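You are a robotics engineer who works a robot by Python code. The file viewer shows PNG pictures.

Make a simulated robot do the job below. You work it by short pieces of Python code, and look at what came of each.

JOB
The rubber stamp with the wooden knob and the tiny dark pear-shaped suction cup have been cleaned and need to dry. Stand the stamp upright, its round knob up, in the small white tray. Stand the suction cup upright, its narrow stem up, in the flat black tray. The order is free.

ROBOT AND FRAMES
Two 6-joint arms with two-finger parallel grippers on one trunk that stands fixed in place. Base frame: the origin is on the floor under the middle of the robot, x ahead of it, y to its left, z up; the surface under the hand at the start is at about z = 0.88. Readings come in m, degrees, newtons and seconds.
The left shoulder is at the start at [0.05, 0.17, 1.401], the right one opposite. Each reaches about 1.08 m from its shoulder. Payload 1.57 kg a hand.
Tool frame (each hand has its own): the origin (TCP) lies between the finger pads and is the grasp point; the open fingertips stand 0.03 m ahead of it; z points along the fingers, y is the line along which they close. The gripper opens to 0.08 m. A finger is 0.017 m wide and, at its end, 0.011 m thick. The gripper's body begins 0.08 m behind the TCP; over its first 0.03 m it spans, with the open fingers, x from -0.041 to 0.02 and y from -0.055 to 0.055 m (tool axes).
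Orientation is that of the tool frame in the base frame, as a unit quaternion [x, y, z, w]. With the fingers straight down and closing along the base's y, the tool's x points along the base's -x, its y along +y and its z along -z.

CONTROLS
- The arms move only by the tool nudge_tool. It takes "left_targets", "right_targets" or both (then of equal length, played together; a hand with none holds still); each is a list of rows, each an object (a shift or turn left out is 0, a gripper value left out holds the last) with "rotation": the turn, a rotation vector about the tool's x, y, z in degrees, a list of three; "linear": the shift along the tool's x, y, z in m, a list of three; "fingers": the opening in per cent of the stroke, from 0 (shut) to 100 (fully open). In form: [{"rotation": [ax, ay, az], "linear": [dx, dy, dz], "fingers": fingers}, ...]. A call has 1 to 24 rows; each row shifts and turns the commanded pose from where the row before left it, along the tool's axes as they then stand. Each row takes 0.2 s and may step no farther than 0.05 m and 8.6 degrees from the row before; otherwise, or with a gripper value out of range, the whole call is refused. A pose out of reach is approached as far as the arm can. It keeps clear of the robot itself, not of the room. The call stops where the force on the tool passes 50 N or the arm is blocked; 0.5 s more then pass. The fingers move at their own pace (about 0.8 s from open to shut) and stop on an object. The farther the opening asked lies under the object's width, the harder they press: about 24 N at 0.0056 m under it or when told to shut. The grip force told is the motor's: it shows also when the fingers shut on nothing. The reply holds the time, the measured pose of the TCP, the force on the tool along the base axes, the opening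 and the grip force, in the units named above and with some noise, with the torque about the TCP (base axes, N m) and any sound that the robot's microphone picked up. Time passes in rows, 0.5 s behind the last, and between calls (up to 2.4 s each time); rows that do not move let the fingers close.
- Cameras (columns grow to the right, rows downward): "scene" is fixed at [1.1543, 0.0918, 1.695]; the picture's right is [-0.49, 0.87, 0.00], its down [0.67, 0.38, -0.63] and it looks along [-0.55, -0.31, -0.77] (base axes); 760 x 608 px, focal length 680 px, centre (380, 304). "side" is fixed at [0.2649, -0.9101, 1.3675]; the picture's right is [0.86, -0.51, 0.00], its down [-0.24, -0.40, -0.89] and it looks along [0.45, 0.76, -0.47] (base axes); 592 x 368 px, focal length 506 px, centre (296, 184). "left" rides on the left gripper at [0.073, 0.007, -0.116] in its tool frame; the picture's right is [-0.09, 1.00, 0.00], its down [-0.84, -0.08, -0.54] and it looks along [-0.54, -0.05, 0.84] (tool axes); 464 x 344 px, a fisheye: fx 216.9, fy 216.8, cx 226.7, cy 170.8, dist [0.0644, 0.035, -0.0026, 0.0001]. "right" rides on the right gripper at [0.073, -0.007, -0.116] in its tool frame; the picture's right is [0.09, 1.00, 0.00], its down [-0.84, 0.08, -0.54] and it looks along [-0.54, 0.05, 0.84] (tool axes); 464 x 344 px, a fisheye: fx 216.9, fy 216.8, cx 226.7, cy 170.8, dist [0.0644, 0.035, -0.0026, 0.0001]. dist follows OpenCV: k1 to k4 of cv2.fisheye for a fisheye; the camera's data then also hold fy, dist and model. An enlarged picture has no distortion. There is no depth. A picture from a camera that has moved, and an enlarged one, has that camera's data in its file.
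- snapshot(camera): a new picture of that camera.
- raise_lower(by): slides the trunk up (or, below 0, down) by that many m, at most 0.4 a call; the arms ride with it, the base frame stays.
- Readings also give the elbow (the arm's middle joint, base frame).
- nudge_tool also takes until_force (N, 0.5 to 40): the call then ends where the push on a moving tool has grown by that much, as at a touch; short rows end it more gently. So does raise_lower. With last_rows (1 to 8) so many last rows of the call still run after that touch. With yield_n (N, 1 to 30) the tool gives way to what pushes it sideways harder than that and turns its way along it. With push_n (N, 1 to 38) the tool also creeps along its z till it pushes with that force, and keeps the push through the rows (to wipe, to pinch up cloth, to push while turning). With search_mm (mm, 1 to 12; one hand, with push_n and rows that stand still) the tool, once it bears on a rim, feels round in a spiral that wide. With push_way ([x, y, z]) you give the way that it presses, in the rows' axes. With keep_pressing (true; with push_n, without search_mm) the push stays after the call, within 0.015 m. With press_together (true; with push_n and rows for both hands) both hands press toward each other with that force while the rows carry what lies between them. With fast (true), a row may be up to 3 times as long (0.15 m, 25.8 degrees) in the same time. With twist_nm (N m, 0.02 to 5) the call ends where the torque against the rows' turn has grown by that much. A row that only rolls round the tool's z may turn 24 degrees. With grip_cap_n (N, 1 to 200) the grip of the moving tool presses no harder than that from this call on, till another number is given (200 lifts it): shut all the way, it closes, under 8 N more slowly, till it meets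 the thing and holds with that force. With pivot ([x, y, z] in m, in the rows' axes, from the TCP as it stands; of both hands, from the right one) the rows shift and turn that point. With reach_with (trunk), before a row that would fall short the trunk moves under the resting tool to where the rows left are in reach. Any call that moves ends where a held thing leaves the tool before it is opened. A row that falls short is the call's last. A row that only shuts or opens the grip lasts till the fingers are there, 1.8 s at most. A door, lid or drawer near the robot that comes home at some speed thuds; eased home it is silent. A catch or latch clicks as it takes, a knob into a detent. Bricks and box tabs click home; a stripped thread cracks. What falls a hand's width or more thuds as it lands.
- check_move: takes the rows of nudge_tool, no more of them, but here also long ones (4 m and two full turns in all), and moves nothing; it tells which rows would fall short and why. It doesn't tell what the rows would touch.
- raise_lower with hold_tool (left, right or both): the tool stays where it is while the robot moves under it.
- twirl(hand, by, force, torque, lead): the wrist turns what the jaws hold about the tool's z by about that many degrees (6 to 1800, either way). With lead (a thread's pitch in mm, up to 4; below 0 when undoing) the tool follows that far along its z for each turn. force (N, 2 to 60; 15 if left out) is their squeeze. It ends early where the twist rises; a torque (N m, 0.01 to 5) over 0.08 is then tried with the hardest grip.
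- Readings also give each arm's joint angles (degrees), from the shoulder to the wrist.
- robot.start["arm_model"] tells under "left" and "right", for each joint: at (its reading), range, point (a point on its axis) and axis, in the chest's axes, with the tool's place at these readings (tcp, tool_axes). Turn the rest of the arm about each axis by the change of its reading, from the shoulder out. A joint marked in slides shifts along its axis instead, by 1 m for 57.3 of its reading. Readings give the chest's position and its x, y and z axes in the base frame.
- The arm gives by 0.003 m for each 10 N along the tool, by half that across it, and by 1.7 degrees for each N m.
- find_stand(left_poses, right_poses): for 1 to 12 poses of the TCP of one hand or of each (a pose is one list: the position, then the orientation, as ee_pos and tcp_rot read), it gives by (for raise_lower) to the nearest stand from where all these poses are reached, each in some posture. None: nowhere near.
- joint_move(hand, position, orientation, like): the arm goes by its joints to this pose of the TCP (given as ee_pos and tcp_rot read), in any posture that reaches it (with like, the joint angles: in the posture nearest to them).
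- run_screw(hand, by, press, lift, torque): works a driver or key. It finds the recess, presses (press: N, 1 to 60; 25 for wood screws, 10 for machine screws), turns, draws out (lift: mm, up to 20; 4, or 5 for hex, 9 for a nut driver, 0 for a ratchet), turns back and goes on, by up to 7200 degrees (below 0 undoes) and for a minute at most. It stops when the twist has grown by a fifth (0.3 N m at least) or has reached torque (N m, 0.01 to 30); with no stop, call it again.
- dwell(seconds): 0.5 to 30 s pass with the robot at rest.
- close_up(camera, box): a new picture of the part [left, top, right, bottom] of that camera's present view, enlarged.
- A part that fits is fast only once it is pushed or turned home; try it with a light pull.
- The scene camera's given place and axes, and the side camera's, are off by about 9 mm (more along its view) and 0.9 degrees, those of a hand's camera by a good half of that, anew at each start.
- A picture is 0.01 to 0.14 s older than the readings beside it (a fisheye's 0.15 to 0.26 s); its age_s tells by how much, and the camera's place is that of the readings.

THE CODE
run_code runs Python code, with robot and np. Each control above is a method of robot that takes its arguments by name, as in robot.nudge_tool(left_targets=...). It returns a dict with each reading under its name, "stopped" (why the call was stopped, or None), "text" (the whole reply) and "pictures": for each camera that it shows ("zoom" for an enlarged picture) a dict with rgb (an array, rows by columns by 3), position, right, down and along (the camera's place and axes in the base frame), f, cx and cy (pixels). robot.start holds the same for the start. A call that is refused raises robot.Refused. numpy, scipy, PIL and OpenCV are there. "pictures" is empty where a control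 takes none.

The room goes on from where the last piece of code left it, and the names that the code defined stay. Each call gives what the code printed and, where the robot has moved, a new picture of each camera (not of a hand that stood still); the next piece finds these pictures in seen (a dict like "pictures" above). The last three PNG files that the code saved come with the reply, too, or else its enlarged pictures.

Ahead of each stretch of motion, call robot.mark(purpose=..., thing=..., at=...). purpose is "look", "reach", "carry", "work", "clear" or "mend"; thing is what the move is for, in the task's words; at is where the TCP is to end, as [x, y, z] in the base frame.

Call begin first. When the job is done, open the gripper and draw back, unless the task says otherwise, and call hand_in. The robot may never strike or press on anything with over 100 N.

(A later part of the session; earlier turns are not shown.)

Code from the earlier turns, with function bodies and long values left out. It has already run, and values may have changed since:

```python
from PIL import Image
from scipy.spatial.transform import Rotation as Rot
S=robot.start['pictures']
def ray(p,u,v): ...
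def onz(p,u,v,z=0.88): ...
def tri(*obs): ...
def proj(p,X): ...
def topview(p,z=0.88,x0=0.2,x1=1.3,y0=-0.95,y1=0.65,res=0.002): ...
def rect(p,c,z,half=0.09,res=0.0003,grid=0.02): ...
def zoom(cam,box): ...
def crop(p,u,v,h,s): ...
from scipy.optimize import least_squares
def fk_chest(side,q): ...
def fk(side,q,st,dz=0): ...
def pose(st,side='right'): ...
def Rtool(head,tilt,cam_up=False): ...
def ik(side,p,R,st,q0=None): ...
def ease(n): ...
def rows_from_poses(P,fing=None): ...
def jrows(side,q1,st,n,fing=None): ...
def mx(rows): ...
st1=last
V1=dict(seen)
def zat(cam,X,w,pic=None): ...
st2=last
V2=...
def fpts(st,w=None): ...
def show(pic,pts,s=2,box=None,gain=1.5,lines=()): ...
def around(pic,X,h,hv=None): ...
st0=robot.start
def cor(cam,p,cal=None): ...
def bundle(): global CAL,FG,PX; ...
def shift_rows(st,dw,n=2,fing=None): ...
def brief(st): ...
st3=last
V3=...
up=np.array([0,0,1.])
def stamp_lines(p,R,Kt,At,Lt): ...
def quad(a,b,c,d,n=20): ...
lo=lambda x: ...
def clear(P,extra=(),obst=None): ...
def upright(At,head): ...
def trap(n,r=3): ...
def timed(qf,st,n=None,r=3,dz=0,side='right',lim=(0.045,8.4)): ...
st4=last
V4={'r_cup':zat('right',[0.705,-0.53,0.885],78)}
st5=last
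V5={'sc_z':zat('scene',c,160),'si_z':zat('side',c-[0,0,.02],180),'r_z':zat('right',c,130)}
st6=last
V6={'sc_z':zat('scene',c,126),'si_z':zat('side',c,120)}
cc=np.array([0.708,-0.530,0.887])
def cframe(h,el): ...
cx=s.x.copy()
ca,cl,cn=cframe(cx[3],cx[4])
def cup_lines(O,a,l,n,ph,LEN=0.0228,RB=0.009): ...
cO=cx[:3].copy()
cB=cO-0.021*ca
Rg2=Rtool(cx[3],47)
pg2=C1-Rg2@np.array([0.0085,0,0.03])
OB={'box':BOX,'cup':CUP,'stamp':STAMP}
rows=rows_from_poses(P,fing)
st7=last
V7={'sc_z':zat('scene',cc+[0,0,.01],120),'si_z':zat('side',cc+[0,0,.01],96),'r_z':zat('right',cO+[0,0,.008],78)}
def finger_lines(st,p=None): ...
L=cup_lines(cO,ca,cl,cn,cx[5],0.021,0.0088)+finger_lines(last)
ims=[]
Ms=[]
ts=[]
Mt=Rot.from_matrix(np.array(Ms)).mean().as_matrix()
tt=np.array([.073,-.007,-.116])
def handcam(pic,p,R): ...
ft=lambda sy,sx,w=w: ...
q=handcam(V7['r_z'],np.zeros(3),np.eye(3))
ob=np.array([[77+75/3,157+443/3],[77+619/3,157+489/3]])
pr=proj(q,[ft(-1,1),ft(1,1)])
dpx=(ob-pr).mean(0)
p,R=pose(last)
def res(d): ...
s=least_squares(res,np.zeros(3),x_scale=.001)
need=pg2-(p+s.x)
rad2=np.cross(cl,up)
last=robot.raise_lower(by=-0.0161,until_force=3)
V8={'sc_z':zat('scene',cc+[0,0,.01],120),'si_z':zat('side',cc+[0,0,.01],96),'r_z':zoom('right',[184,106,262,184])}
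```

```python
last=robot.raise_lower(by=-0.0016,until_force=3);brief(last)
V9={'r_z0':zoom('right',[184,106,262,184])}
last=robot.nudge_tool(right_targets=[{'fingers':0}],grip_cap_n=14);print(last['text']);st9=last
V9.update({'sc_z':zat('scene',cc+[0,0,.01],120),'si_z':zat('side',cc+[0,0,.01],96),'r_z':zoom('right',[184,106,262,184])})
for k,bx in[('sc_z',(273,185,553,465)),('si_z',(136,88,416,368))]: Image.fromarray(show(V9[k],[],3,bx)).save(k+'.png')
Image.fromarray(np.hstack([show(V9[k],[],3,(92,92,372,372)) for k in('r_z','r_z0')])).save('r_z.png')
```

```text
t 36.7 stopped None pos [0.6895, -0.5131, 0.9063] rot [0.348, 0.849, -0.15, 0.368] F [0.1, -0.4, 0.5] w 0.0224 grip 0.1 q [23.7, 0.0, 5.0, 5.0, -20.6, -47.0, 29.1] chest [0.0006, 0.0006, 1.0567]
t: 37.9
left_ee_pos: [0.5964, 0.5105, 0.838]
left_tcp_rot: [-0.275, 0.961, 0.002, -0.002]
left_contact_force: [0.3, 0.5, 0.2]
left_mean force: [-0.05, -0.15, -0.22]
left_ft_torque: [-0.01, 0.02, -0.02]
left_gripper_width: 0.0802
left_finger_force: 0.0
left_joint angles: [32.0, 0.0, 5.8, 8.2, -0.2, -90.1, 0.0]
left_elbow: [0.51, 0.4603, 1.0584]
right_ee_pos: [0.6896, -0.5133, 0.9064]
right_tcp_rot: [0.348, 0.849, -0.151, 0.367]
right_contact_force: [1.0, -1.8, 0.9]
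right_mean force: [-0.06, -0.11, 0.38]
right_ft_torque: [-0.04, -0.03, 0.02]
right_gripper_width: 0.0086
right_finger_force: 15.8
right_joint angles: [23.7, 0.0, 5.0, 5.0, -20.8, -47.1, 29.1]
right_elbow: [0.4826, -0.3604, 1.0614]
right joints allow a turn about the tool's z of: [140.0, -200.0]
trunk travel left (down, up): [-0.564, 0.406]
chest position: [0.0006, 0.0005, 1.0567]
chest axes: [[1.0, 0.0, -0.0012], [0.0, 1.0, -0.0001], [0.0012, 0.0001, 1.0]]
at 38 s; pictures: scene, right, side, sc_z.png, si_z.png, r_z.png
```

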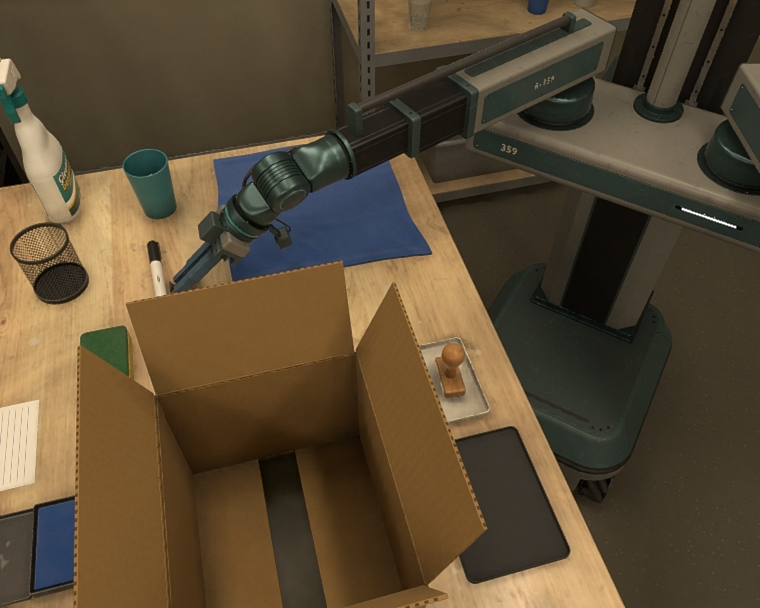

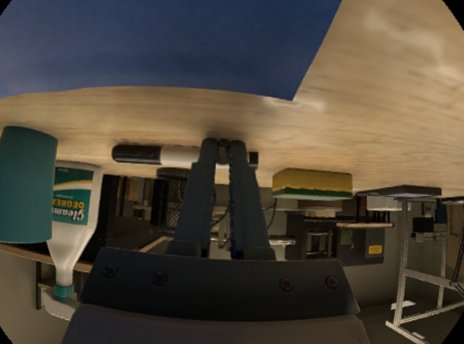

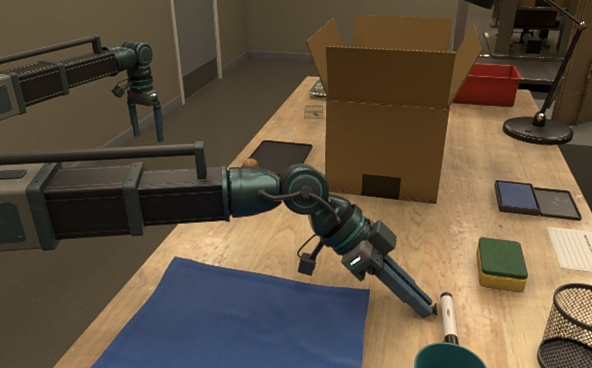

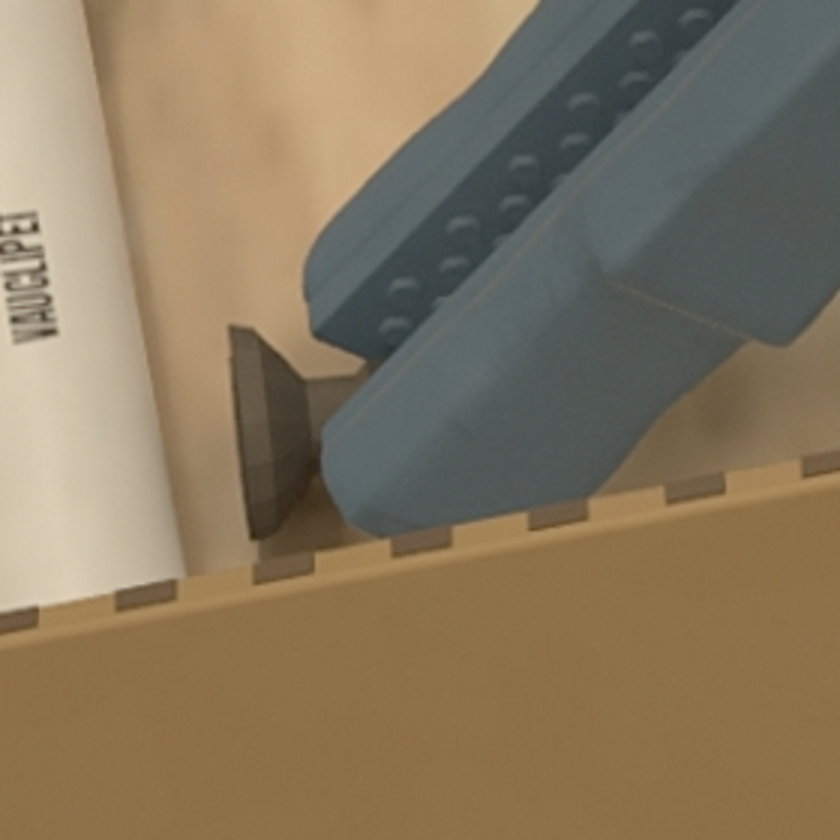

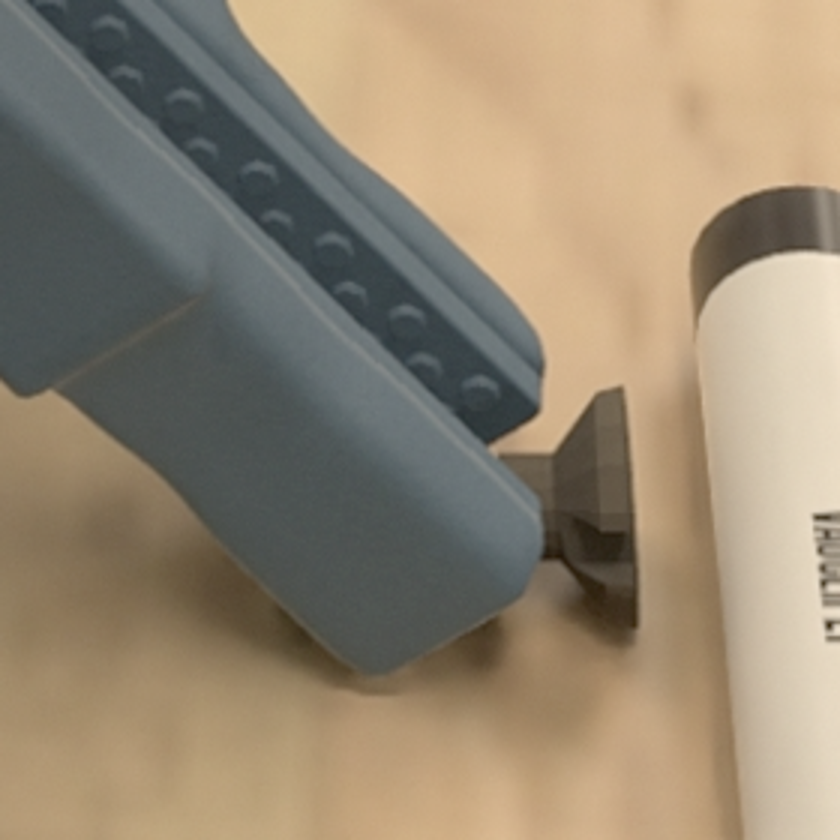

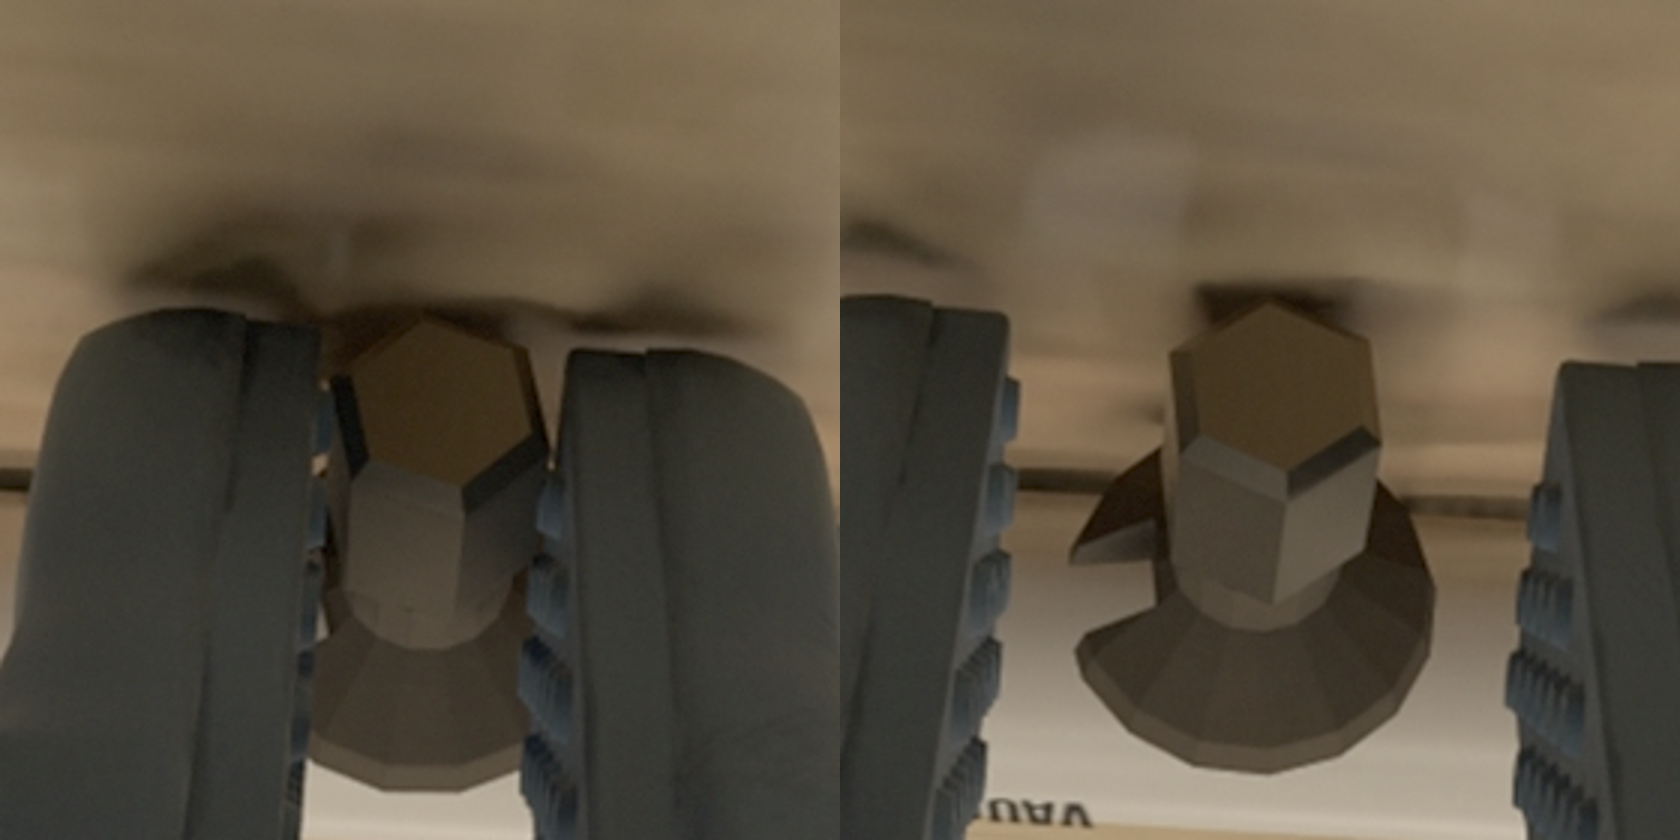

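```python
p,R=pose(last)
At2=R.T@ca;Bt2=R.T@(cB+0.0003*rad2-pg2);print(At2,Bt2)
bc=np.array([0.775,0.041,0.883])
Rp2=upright(At2,-50);pp2=bc-Rp2@Bt2
qp2,dzp2=ik('right',pp2,Rp2,last,[-32,0,8,8,-55,-83,-95]);print(pp2,qp2,dzp2)
q0=np.array(last['right_joint angles']);ex2=[(Bt2+0.005*At2,0.011)]
def path(b): return lambda s:q0+(qp2-q0)*s-b*np.array([0,0,1,1,0,0,0])*4*s*(1-s)
for lift in(0.11,0.125,0.14):
    for b in(2,3,4):
        P=timed(path(b),last,24,r=2,dz=lift);print(lift,b,clear(P,ex2,OB),mx(rows_from_poses(P)))
```

```text
[ 0.8072 -0.0037 -0.5903] [-0.0102  0.0002  0.039 ]
[0.7587 0.0605 0.9143] [-31.5928   0.       8.5453   8.5453 -53.4815 -83.1052 -94.8142] -0.012656050306275226
0.11 2 {'box': 0.003, 'cup': 0.107, 'stamp': 0.049, 'table': 0.076} (np.float64(0.03432617857062914), np.float64(8.032869767073036))
0.11 3 {'box': 0.026, 'cup': 0.107, 'stamp': 0.036, 'table': 0.076} (np.float64(0.03747274774774932), np.float64(8.032869767073036))
0.11 4 {'box': 0.047, 'cup': 0.107, 'stamp': 0.027, 'table': 0.076} (np.float64(0.04139040184897653), np.float64(8.046903291510041))
0.125 2 {'box': 0.003, 'cup': 0.109, 'stamp': 0.06, 'table': 0.091} (np.float64(0.03432617857062914), np.float64(8.032869767073036))
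0.125 3 {'box': 0.026, 'cup': 0.109, 'stamp': 0.047, 'table': 0.091} (np.float64(0.03747274774774932), np.float64(8.032869767073036))
0.125 4 {'box': 0.047, 'cup': 0.109, 'stamp': 0.039, 'table': 0.091} (np.float64(0.04139040184897651), np.float64(8.046903291510041))
0.14 2 {'box': 0.003, 'cup': 0.113, 'stamp': 0.07, 'table': 0.106} (np.float64(0.03432617857062914), np.float64(8.032869767073036))
0.14 3 {'box': 0.026, 'cup': 0.113, 'stamp': 0.058, 'table': 0.106} (np.float64(0.03747274774774934), np.float64(8.032869767073036))
0.14 4 {'box': 0.047, 'cup': 0.113, 'stamp': 0.052, 'table': 0.106} (np.float64(0.04139040184897651), np.float64(8.046903291510041))
at 38 s; pictures: none, as the robot has not moved
```

```python
P=timed(path(4.2),last,24,r=2,dz=0.13);rows=rows_from_poses(P);print(clear(P,ex2,OB),mx(rows))
t=robot.check_move(right_targets=rows)['text'];print(t);assert t.startswith('every')
robot.mark(purpose='carry',thing='suction cup',at=pp2.tolist())
last=robot.raise_lower(by=0.13);brief(last)
assert last['stopped'] is None and last['right_gripper_width']>0.006
last=robot.nudge_tool(right_targets=rows);brief(last);st10=last
p,R=pose(last);c=p+R@Bt2;print(c,R@At2)
V10={'sc_z':zat('scene',c,120),'si_z':zat('side',c,96),'r_z':zoom('right',[184,106,262,184])}
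a_=R@At2;L=cup_lines(c+.021*a_,a_,R[:,1],np.cross(R[:,1],a_),17,.021,.0088)
for k,cam in[('sc_z','scene'),('si_z','side')]:
    q=cor(cam,V10[k]);Image.fromarray(show(q,[],4,around(q,c+[0,0,.01],100),lines=L)).save(k+'.png')
Image.fromarray(show(V10['r_z'],[],3,(92,92,372,372))).save('r_z.png')
```

```text
{'box': 0.051, 'cup': 0.11, 'stamp': 0.043, 'table': 0.096} (np.float64(0.04219244825841815), np.float64(8.055754264592855))
every row is in reach
t 40.0 stopped None pos [0.6906, -0.5139, 1.0369] rot [0.349, 0.849, -0.15, 0.367] F [0.4, -0.1, 0.2] w 0.0086 grip 15.5 q [23.8, 0.0, 5.0, 5.0, -20.5, -47.1, 29.0] chest [0.001, -0.0003, 1.1875]
t 45.4 stopped None pos [0.7575, 0.0615, 1.0581] rot [0.808, -0.375, 0.412, 0.189] F [-0.7, 0.7, 0.1] w 0.0085 grip 15.7 q [-31.8, 0.0, 8.5, 8.5, -53.6, -83.0, -94.8] chest [0.0015, 0.0014, 1.189]
[0.774  0.042  1.0269] [-0.0012  0.0016  1.    ]
at 45 s; pictures: scene, right, left, side, sc_z.png, si_z.png, r_z.png
```

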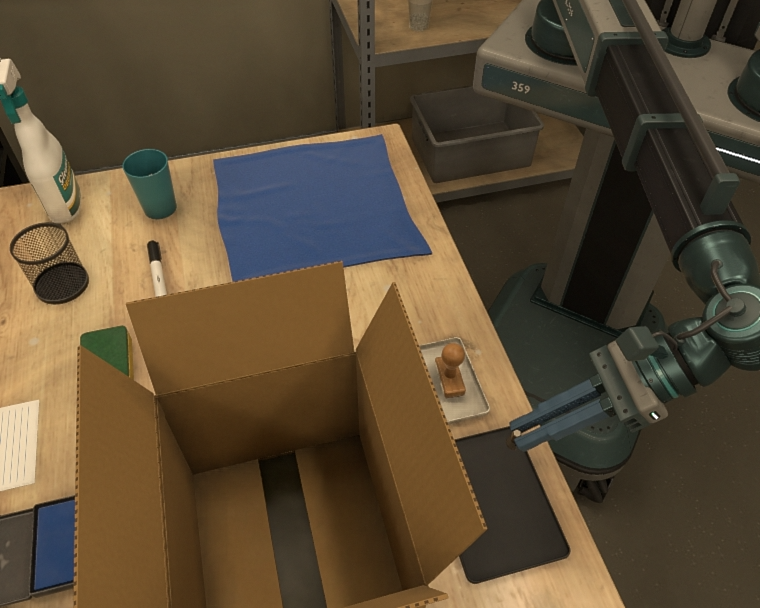

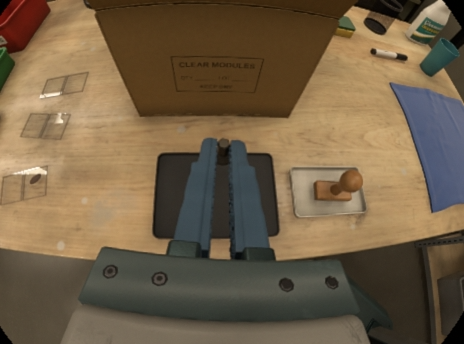

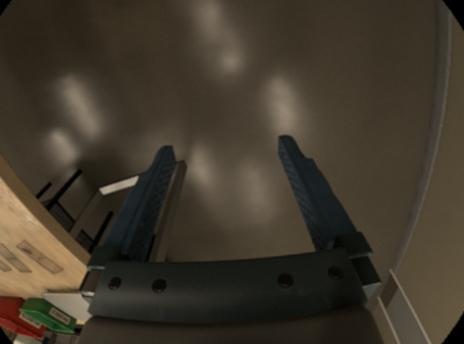

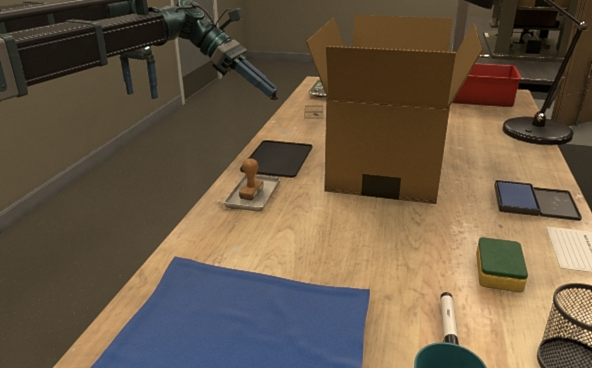

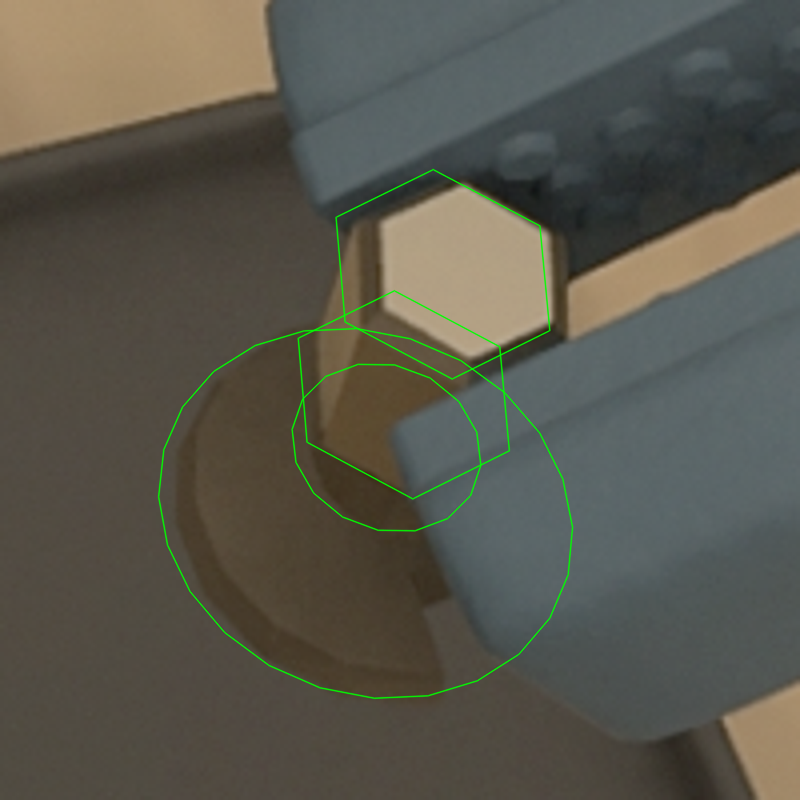

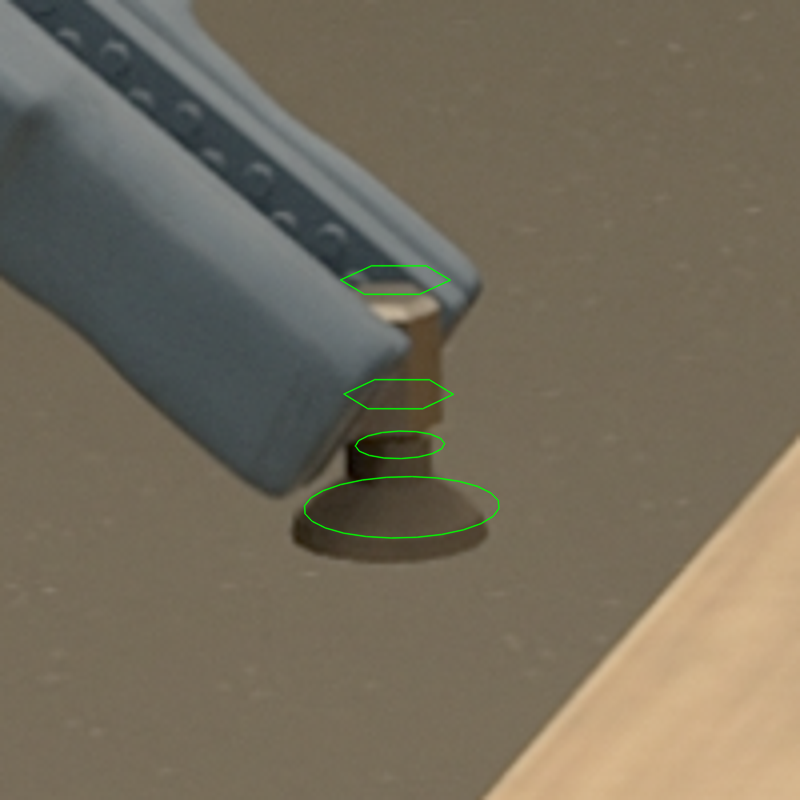

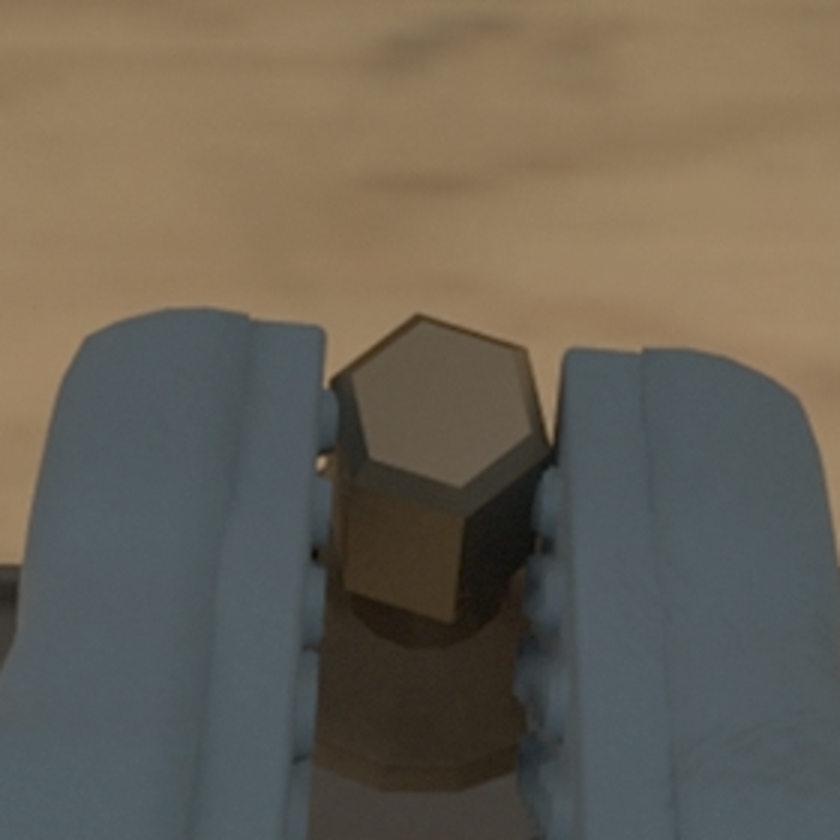

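```python
last=robot.raise_lower(by=-0.131);brief(last)
assert last['stopped'] is None
last=robot.raise_lower(by=-0.016,until_force=2);print(last['text']);st11=last
p,R=pose(last);c=p+R@Bt2;print(c,R@At2)
V11={'sc_z':zat('scene',c,120),'si_z':zat('side',c,96),'r_z':zoom('right',[184,106,262,184])}
for k,cam in[('sc_z','scene'),('si_z','side')]:
    q=cor(cam,V11[k]);Image.fromarray(show(q,[],4,around(q,c+[0,0,.01],100),gain=1.9)).save(k+'.png')
Image.fromarray(show(V11['r_z'],[],3,(92,92,372,372))).save('r_z.png')
```

```text
t 47.4 stopped None pos [0.7568, 0.0621, 0.9266] rot [0.809, -0.376, 0.411, 0.188] F [0.3, -1.2, -0.3] w 0.0085 grip 15.6 q [-31.8, 0.0, 8.5, 8.5, -53.5, -83.0, -94.7] chest [0.0013, 0.0012, 1.057]
t: 49.0
left_ee_pos: [0.5973, 0.5118, 0.824]
left_tcp_rot: [-0.275, 0.962, 0.001, -0.002]
left_contact_force: [0.9, -0.2, -0.4]
left_ft_torque: [0.02, -0.04, -0.01]
left_gripper_width: 0.0802
left_finger_force: 0.1
left_joint angles: [32.0, 0.0, 5.8, 8.2, -0.2, -90.1, 0.0]
left_elbow: [0.514, 0.4582, 1.046]
right_ee_pos: [0.7569, 0.0626, 0.9136]
right_tcp_rot: [0.808, -0.376, 0.412, 0.189]
right_contact_force: [1.3, 0.0, -0.4]
right_ft_torque: [0.02, 0.0, 0.02]
right_gripper_width: 0.0085
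right_finger_force: 15.7
right_joint angles: [-31.8, 0.0, 8.5, 8.5, -53.6, -83.0, -94.7]
right_elbow: [0.5559, 0.1414, 1.0454]
trunk travel left (down, up): [-0.551, 0.419]
chest position: [0.0016, 0.0023, 1.0452]
chest axes: [[1.0, 0.0, -0.0013], [0.0, 1.0, -0.001], [0.0013, 0.001, 1.0]]
stopped: the force on the tool changed by as much as was asked; the commanded pose is now the measured one
[0.7733 0.0431 0.8824] [-0.0016  0.0008  1.    ]
at 49 s; pictures: scene, right, left, side, sc_z.png, si_z.png, r_z.png
```

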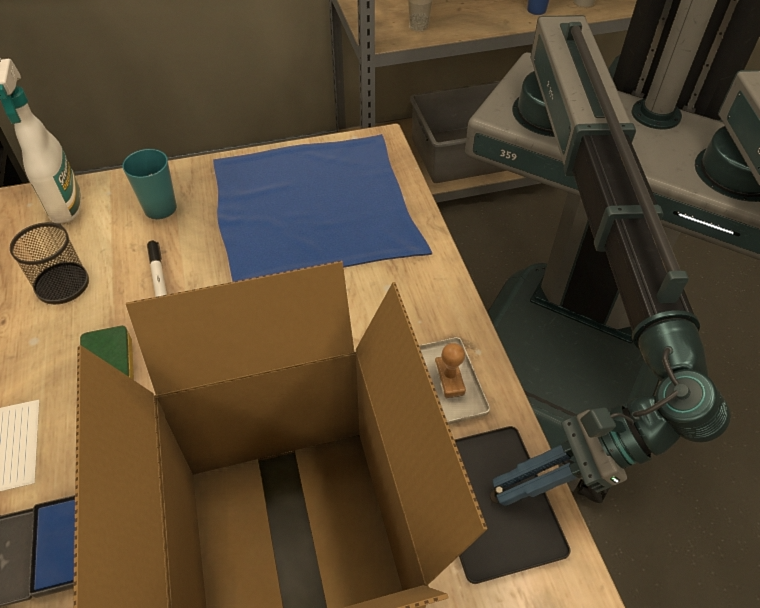

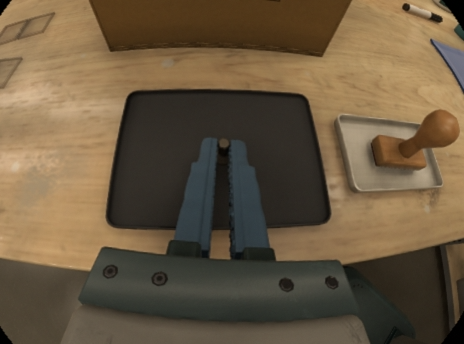

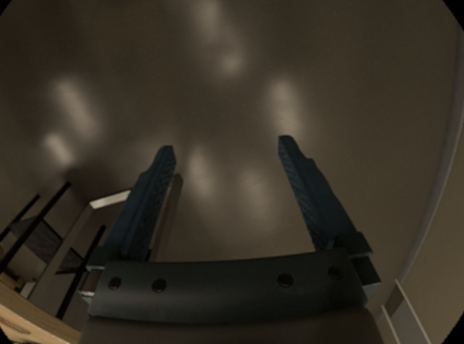

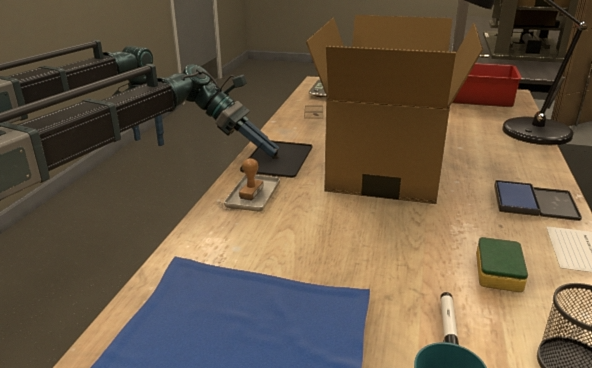

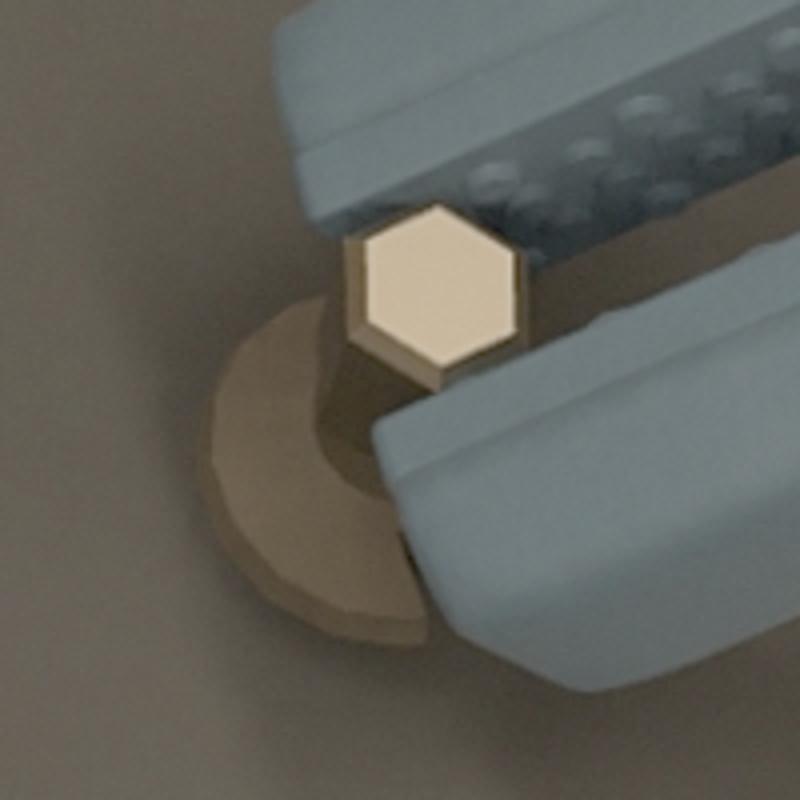

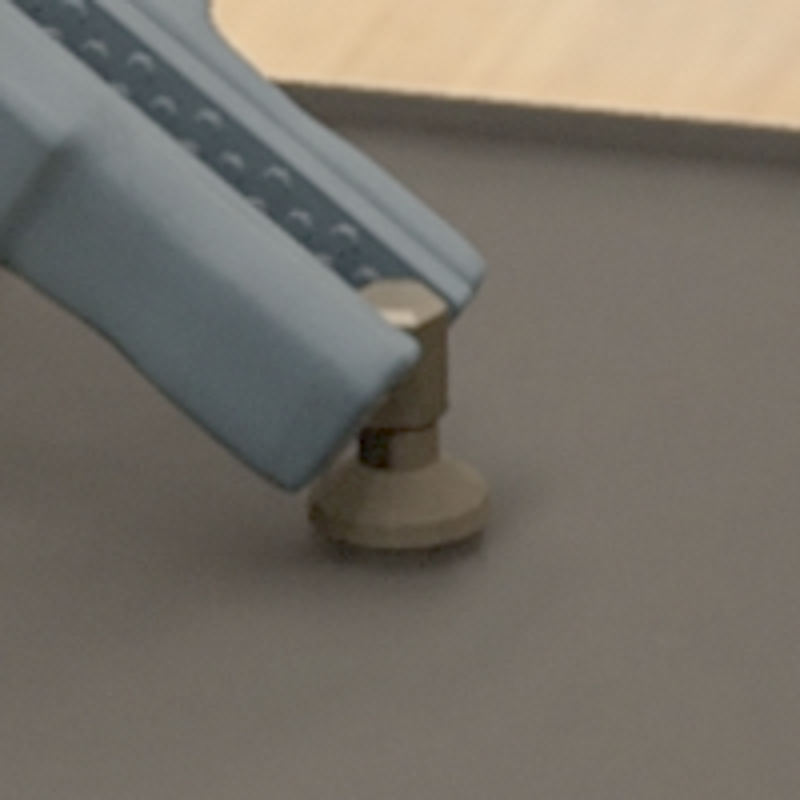

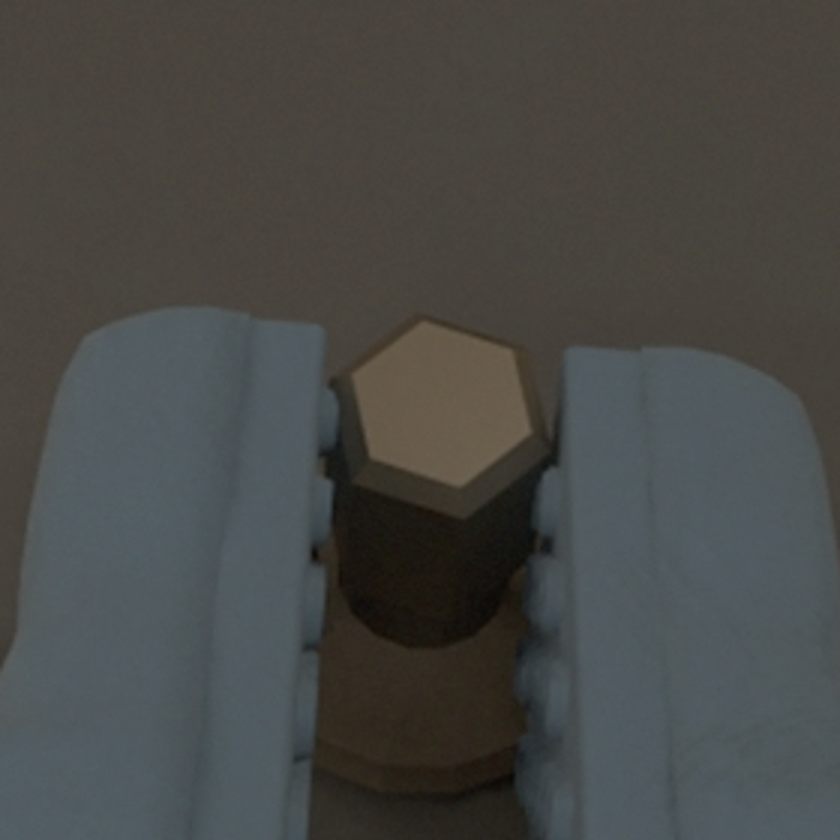

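```python
robot.mark(purpose='clear',thing='suction cup',at=(p+[0,0,.13]).tolist())
last=robot.nudge_tool(right_targets=[{'fingers':60}]);brief(last)
A=zat('side',c,96)
last=robot.raise_lower(by=0.13);print(last['text'])
B=zat('side',c,96)
Image.fromarray(np.hstack([show(cor('side',x),[],3,around(cor('side',x),c+[0,0,.01],100),gain=1.9) for x in(A,B)])).save('o.png')
Image.fromarray(show(zoom('side',[205,130,345,217]),[],2,gain=1.3)).save('si_z.png')
Image.fromarray(show(zoom('scene',[340,325,665,585]),[],1,gain=1.3)).save('sc_z.png')
```

```text
t 50.5 stopped None pos [0.7569, 0.0611, 0.9143] rot [0.808, -0.376, 0.412, 0.19] F [-0.1, 0.7, 0.0] w 0.0477 grip 0.0 q [-31.8, 0.0, 8.5, 8.5, -53.6, -83.0, -94.8] chest [0.0016, 0.0023, 1.0452]
t: 52.5
left_ee_pos: [0.5958, 0.5123, 0.9538]
left_tcp_rot: [-0.275, 0.961, 0.001, -0.002]
left_contact_force: [0.4, 0.8, 0.1]
left_ft_torque: [0.0, -0.02, 0.01]
left_gripper_width: 0.0802
left_finger_force: 0.0
left_joint angles: [32.0, 0.0, 5.8, 8.2, -0.2, -90.1, 0.0]
left_elbow: [0.5141, 0.4593, 1.1769]
right_ee_pos: [0.7573, 0.062, 1.045]
right_tcp_rot: [0.808, -0.376, 0.411, 0.19]
right_contact_force: [-0.8, 0.5, -0.3]
right_ft_torque: [0.02, 0.02, -0.01]
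right_gripper_width: 0.0477
right_finger_force: 0.0
right_joint angles: [-31.7, 0.0, 8.5, 8.5, -53.6, -83.0, -94.8]
right_elbow: [0.5582, 0.1414, 1.177]
trunk travel left (down, up): [-0.681, 0.289]
chest position: [0.001, 0.002, 1.1748]
chest axes: [[1.0, 0.0, -0.0014], [0.0, 1.0, -0.0011], [0.0014, 0.0011, 1.0]]
at 52 s; pictures: scene, right, left, side, o.png, si_z.png, sc_z.png
```

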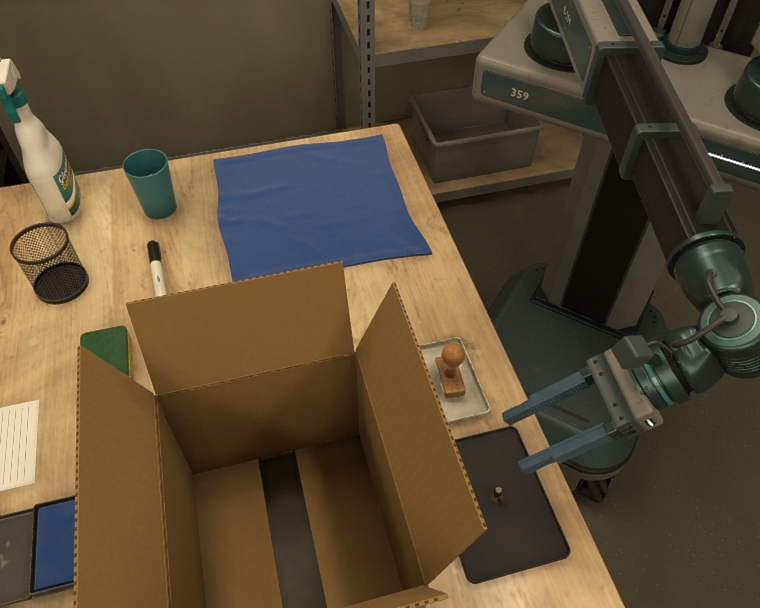

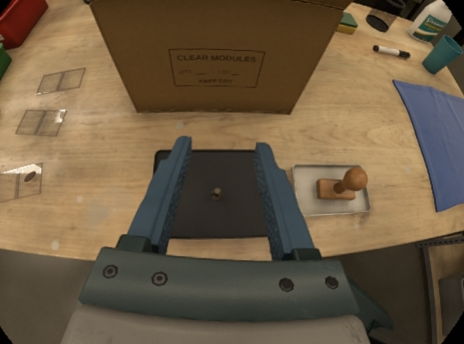

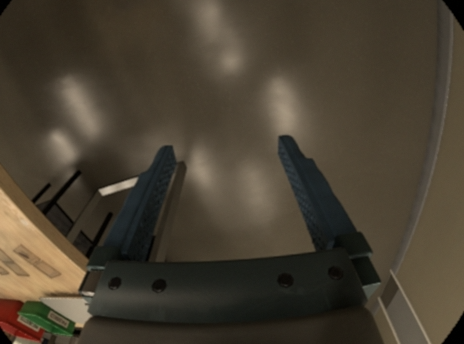

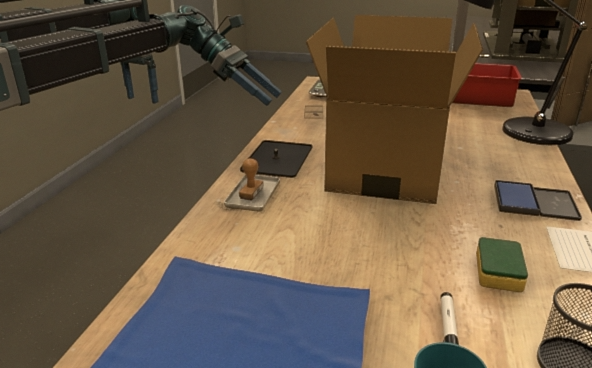

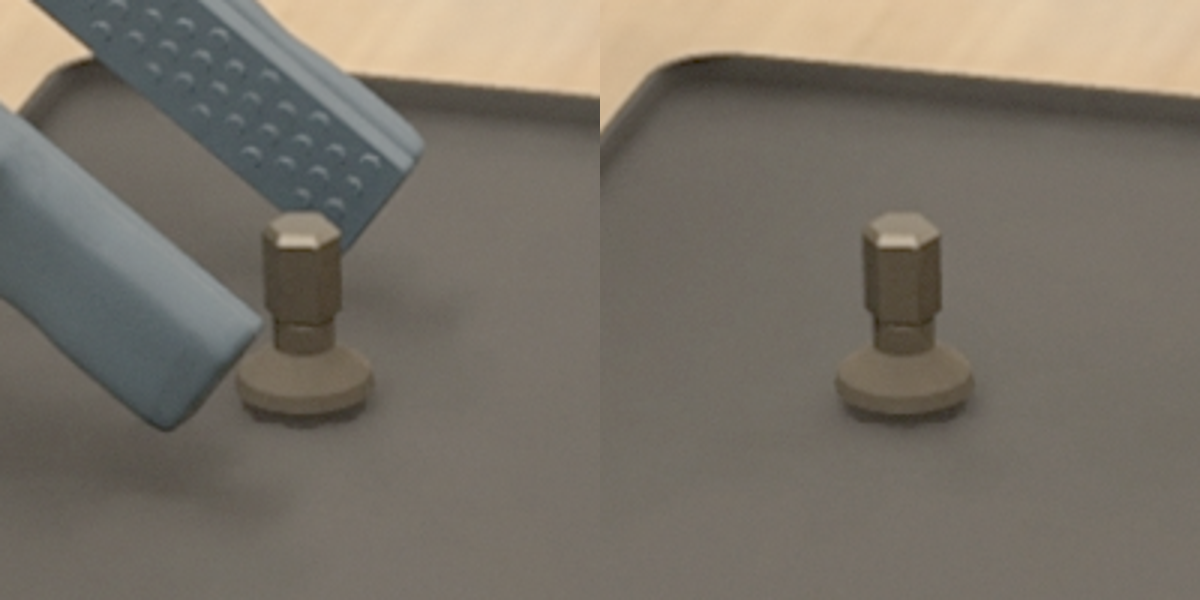

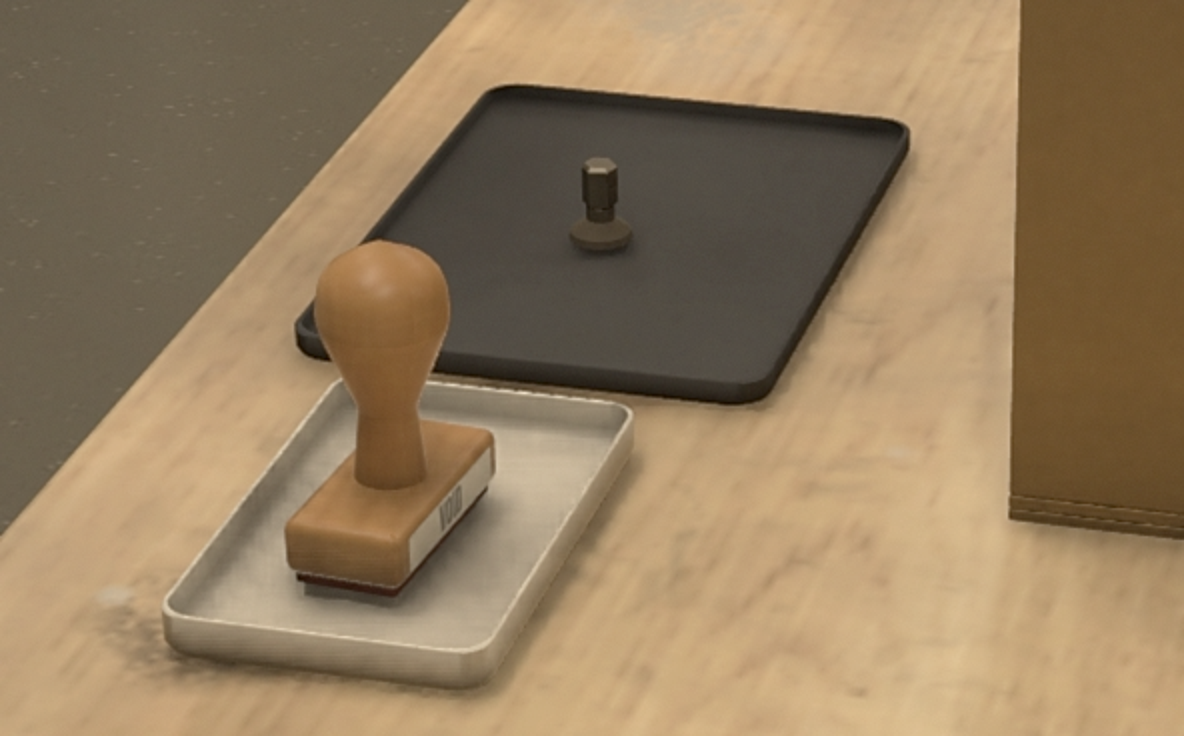

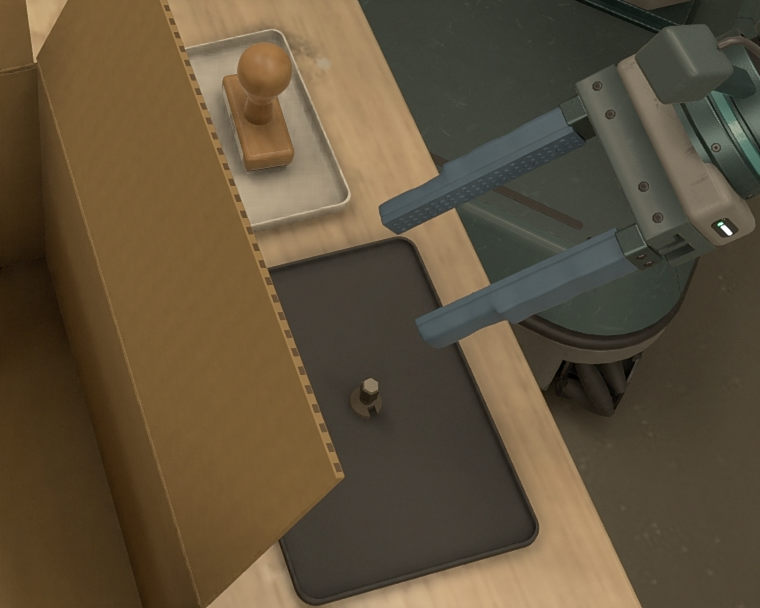

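Request:
hand_in()

```text
Handed in.
```

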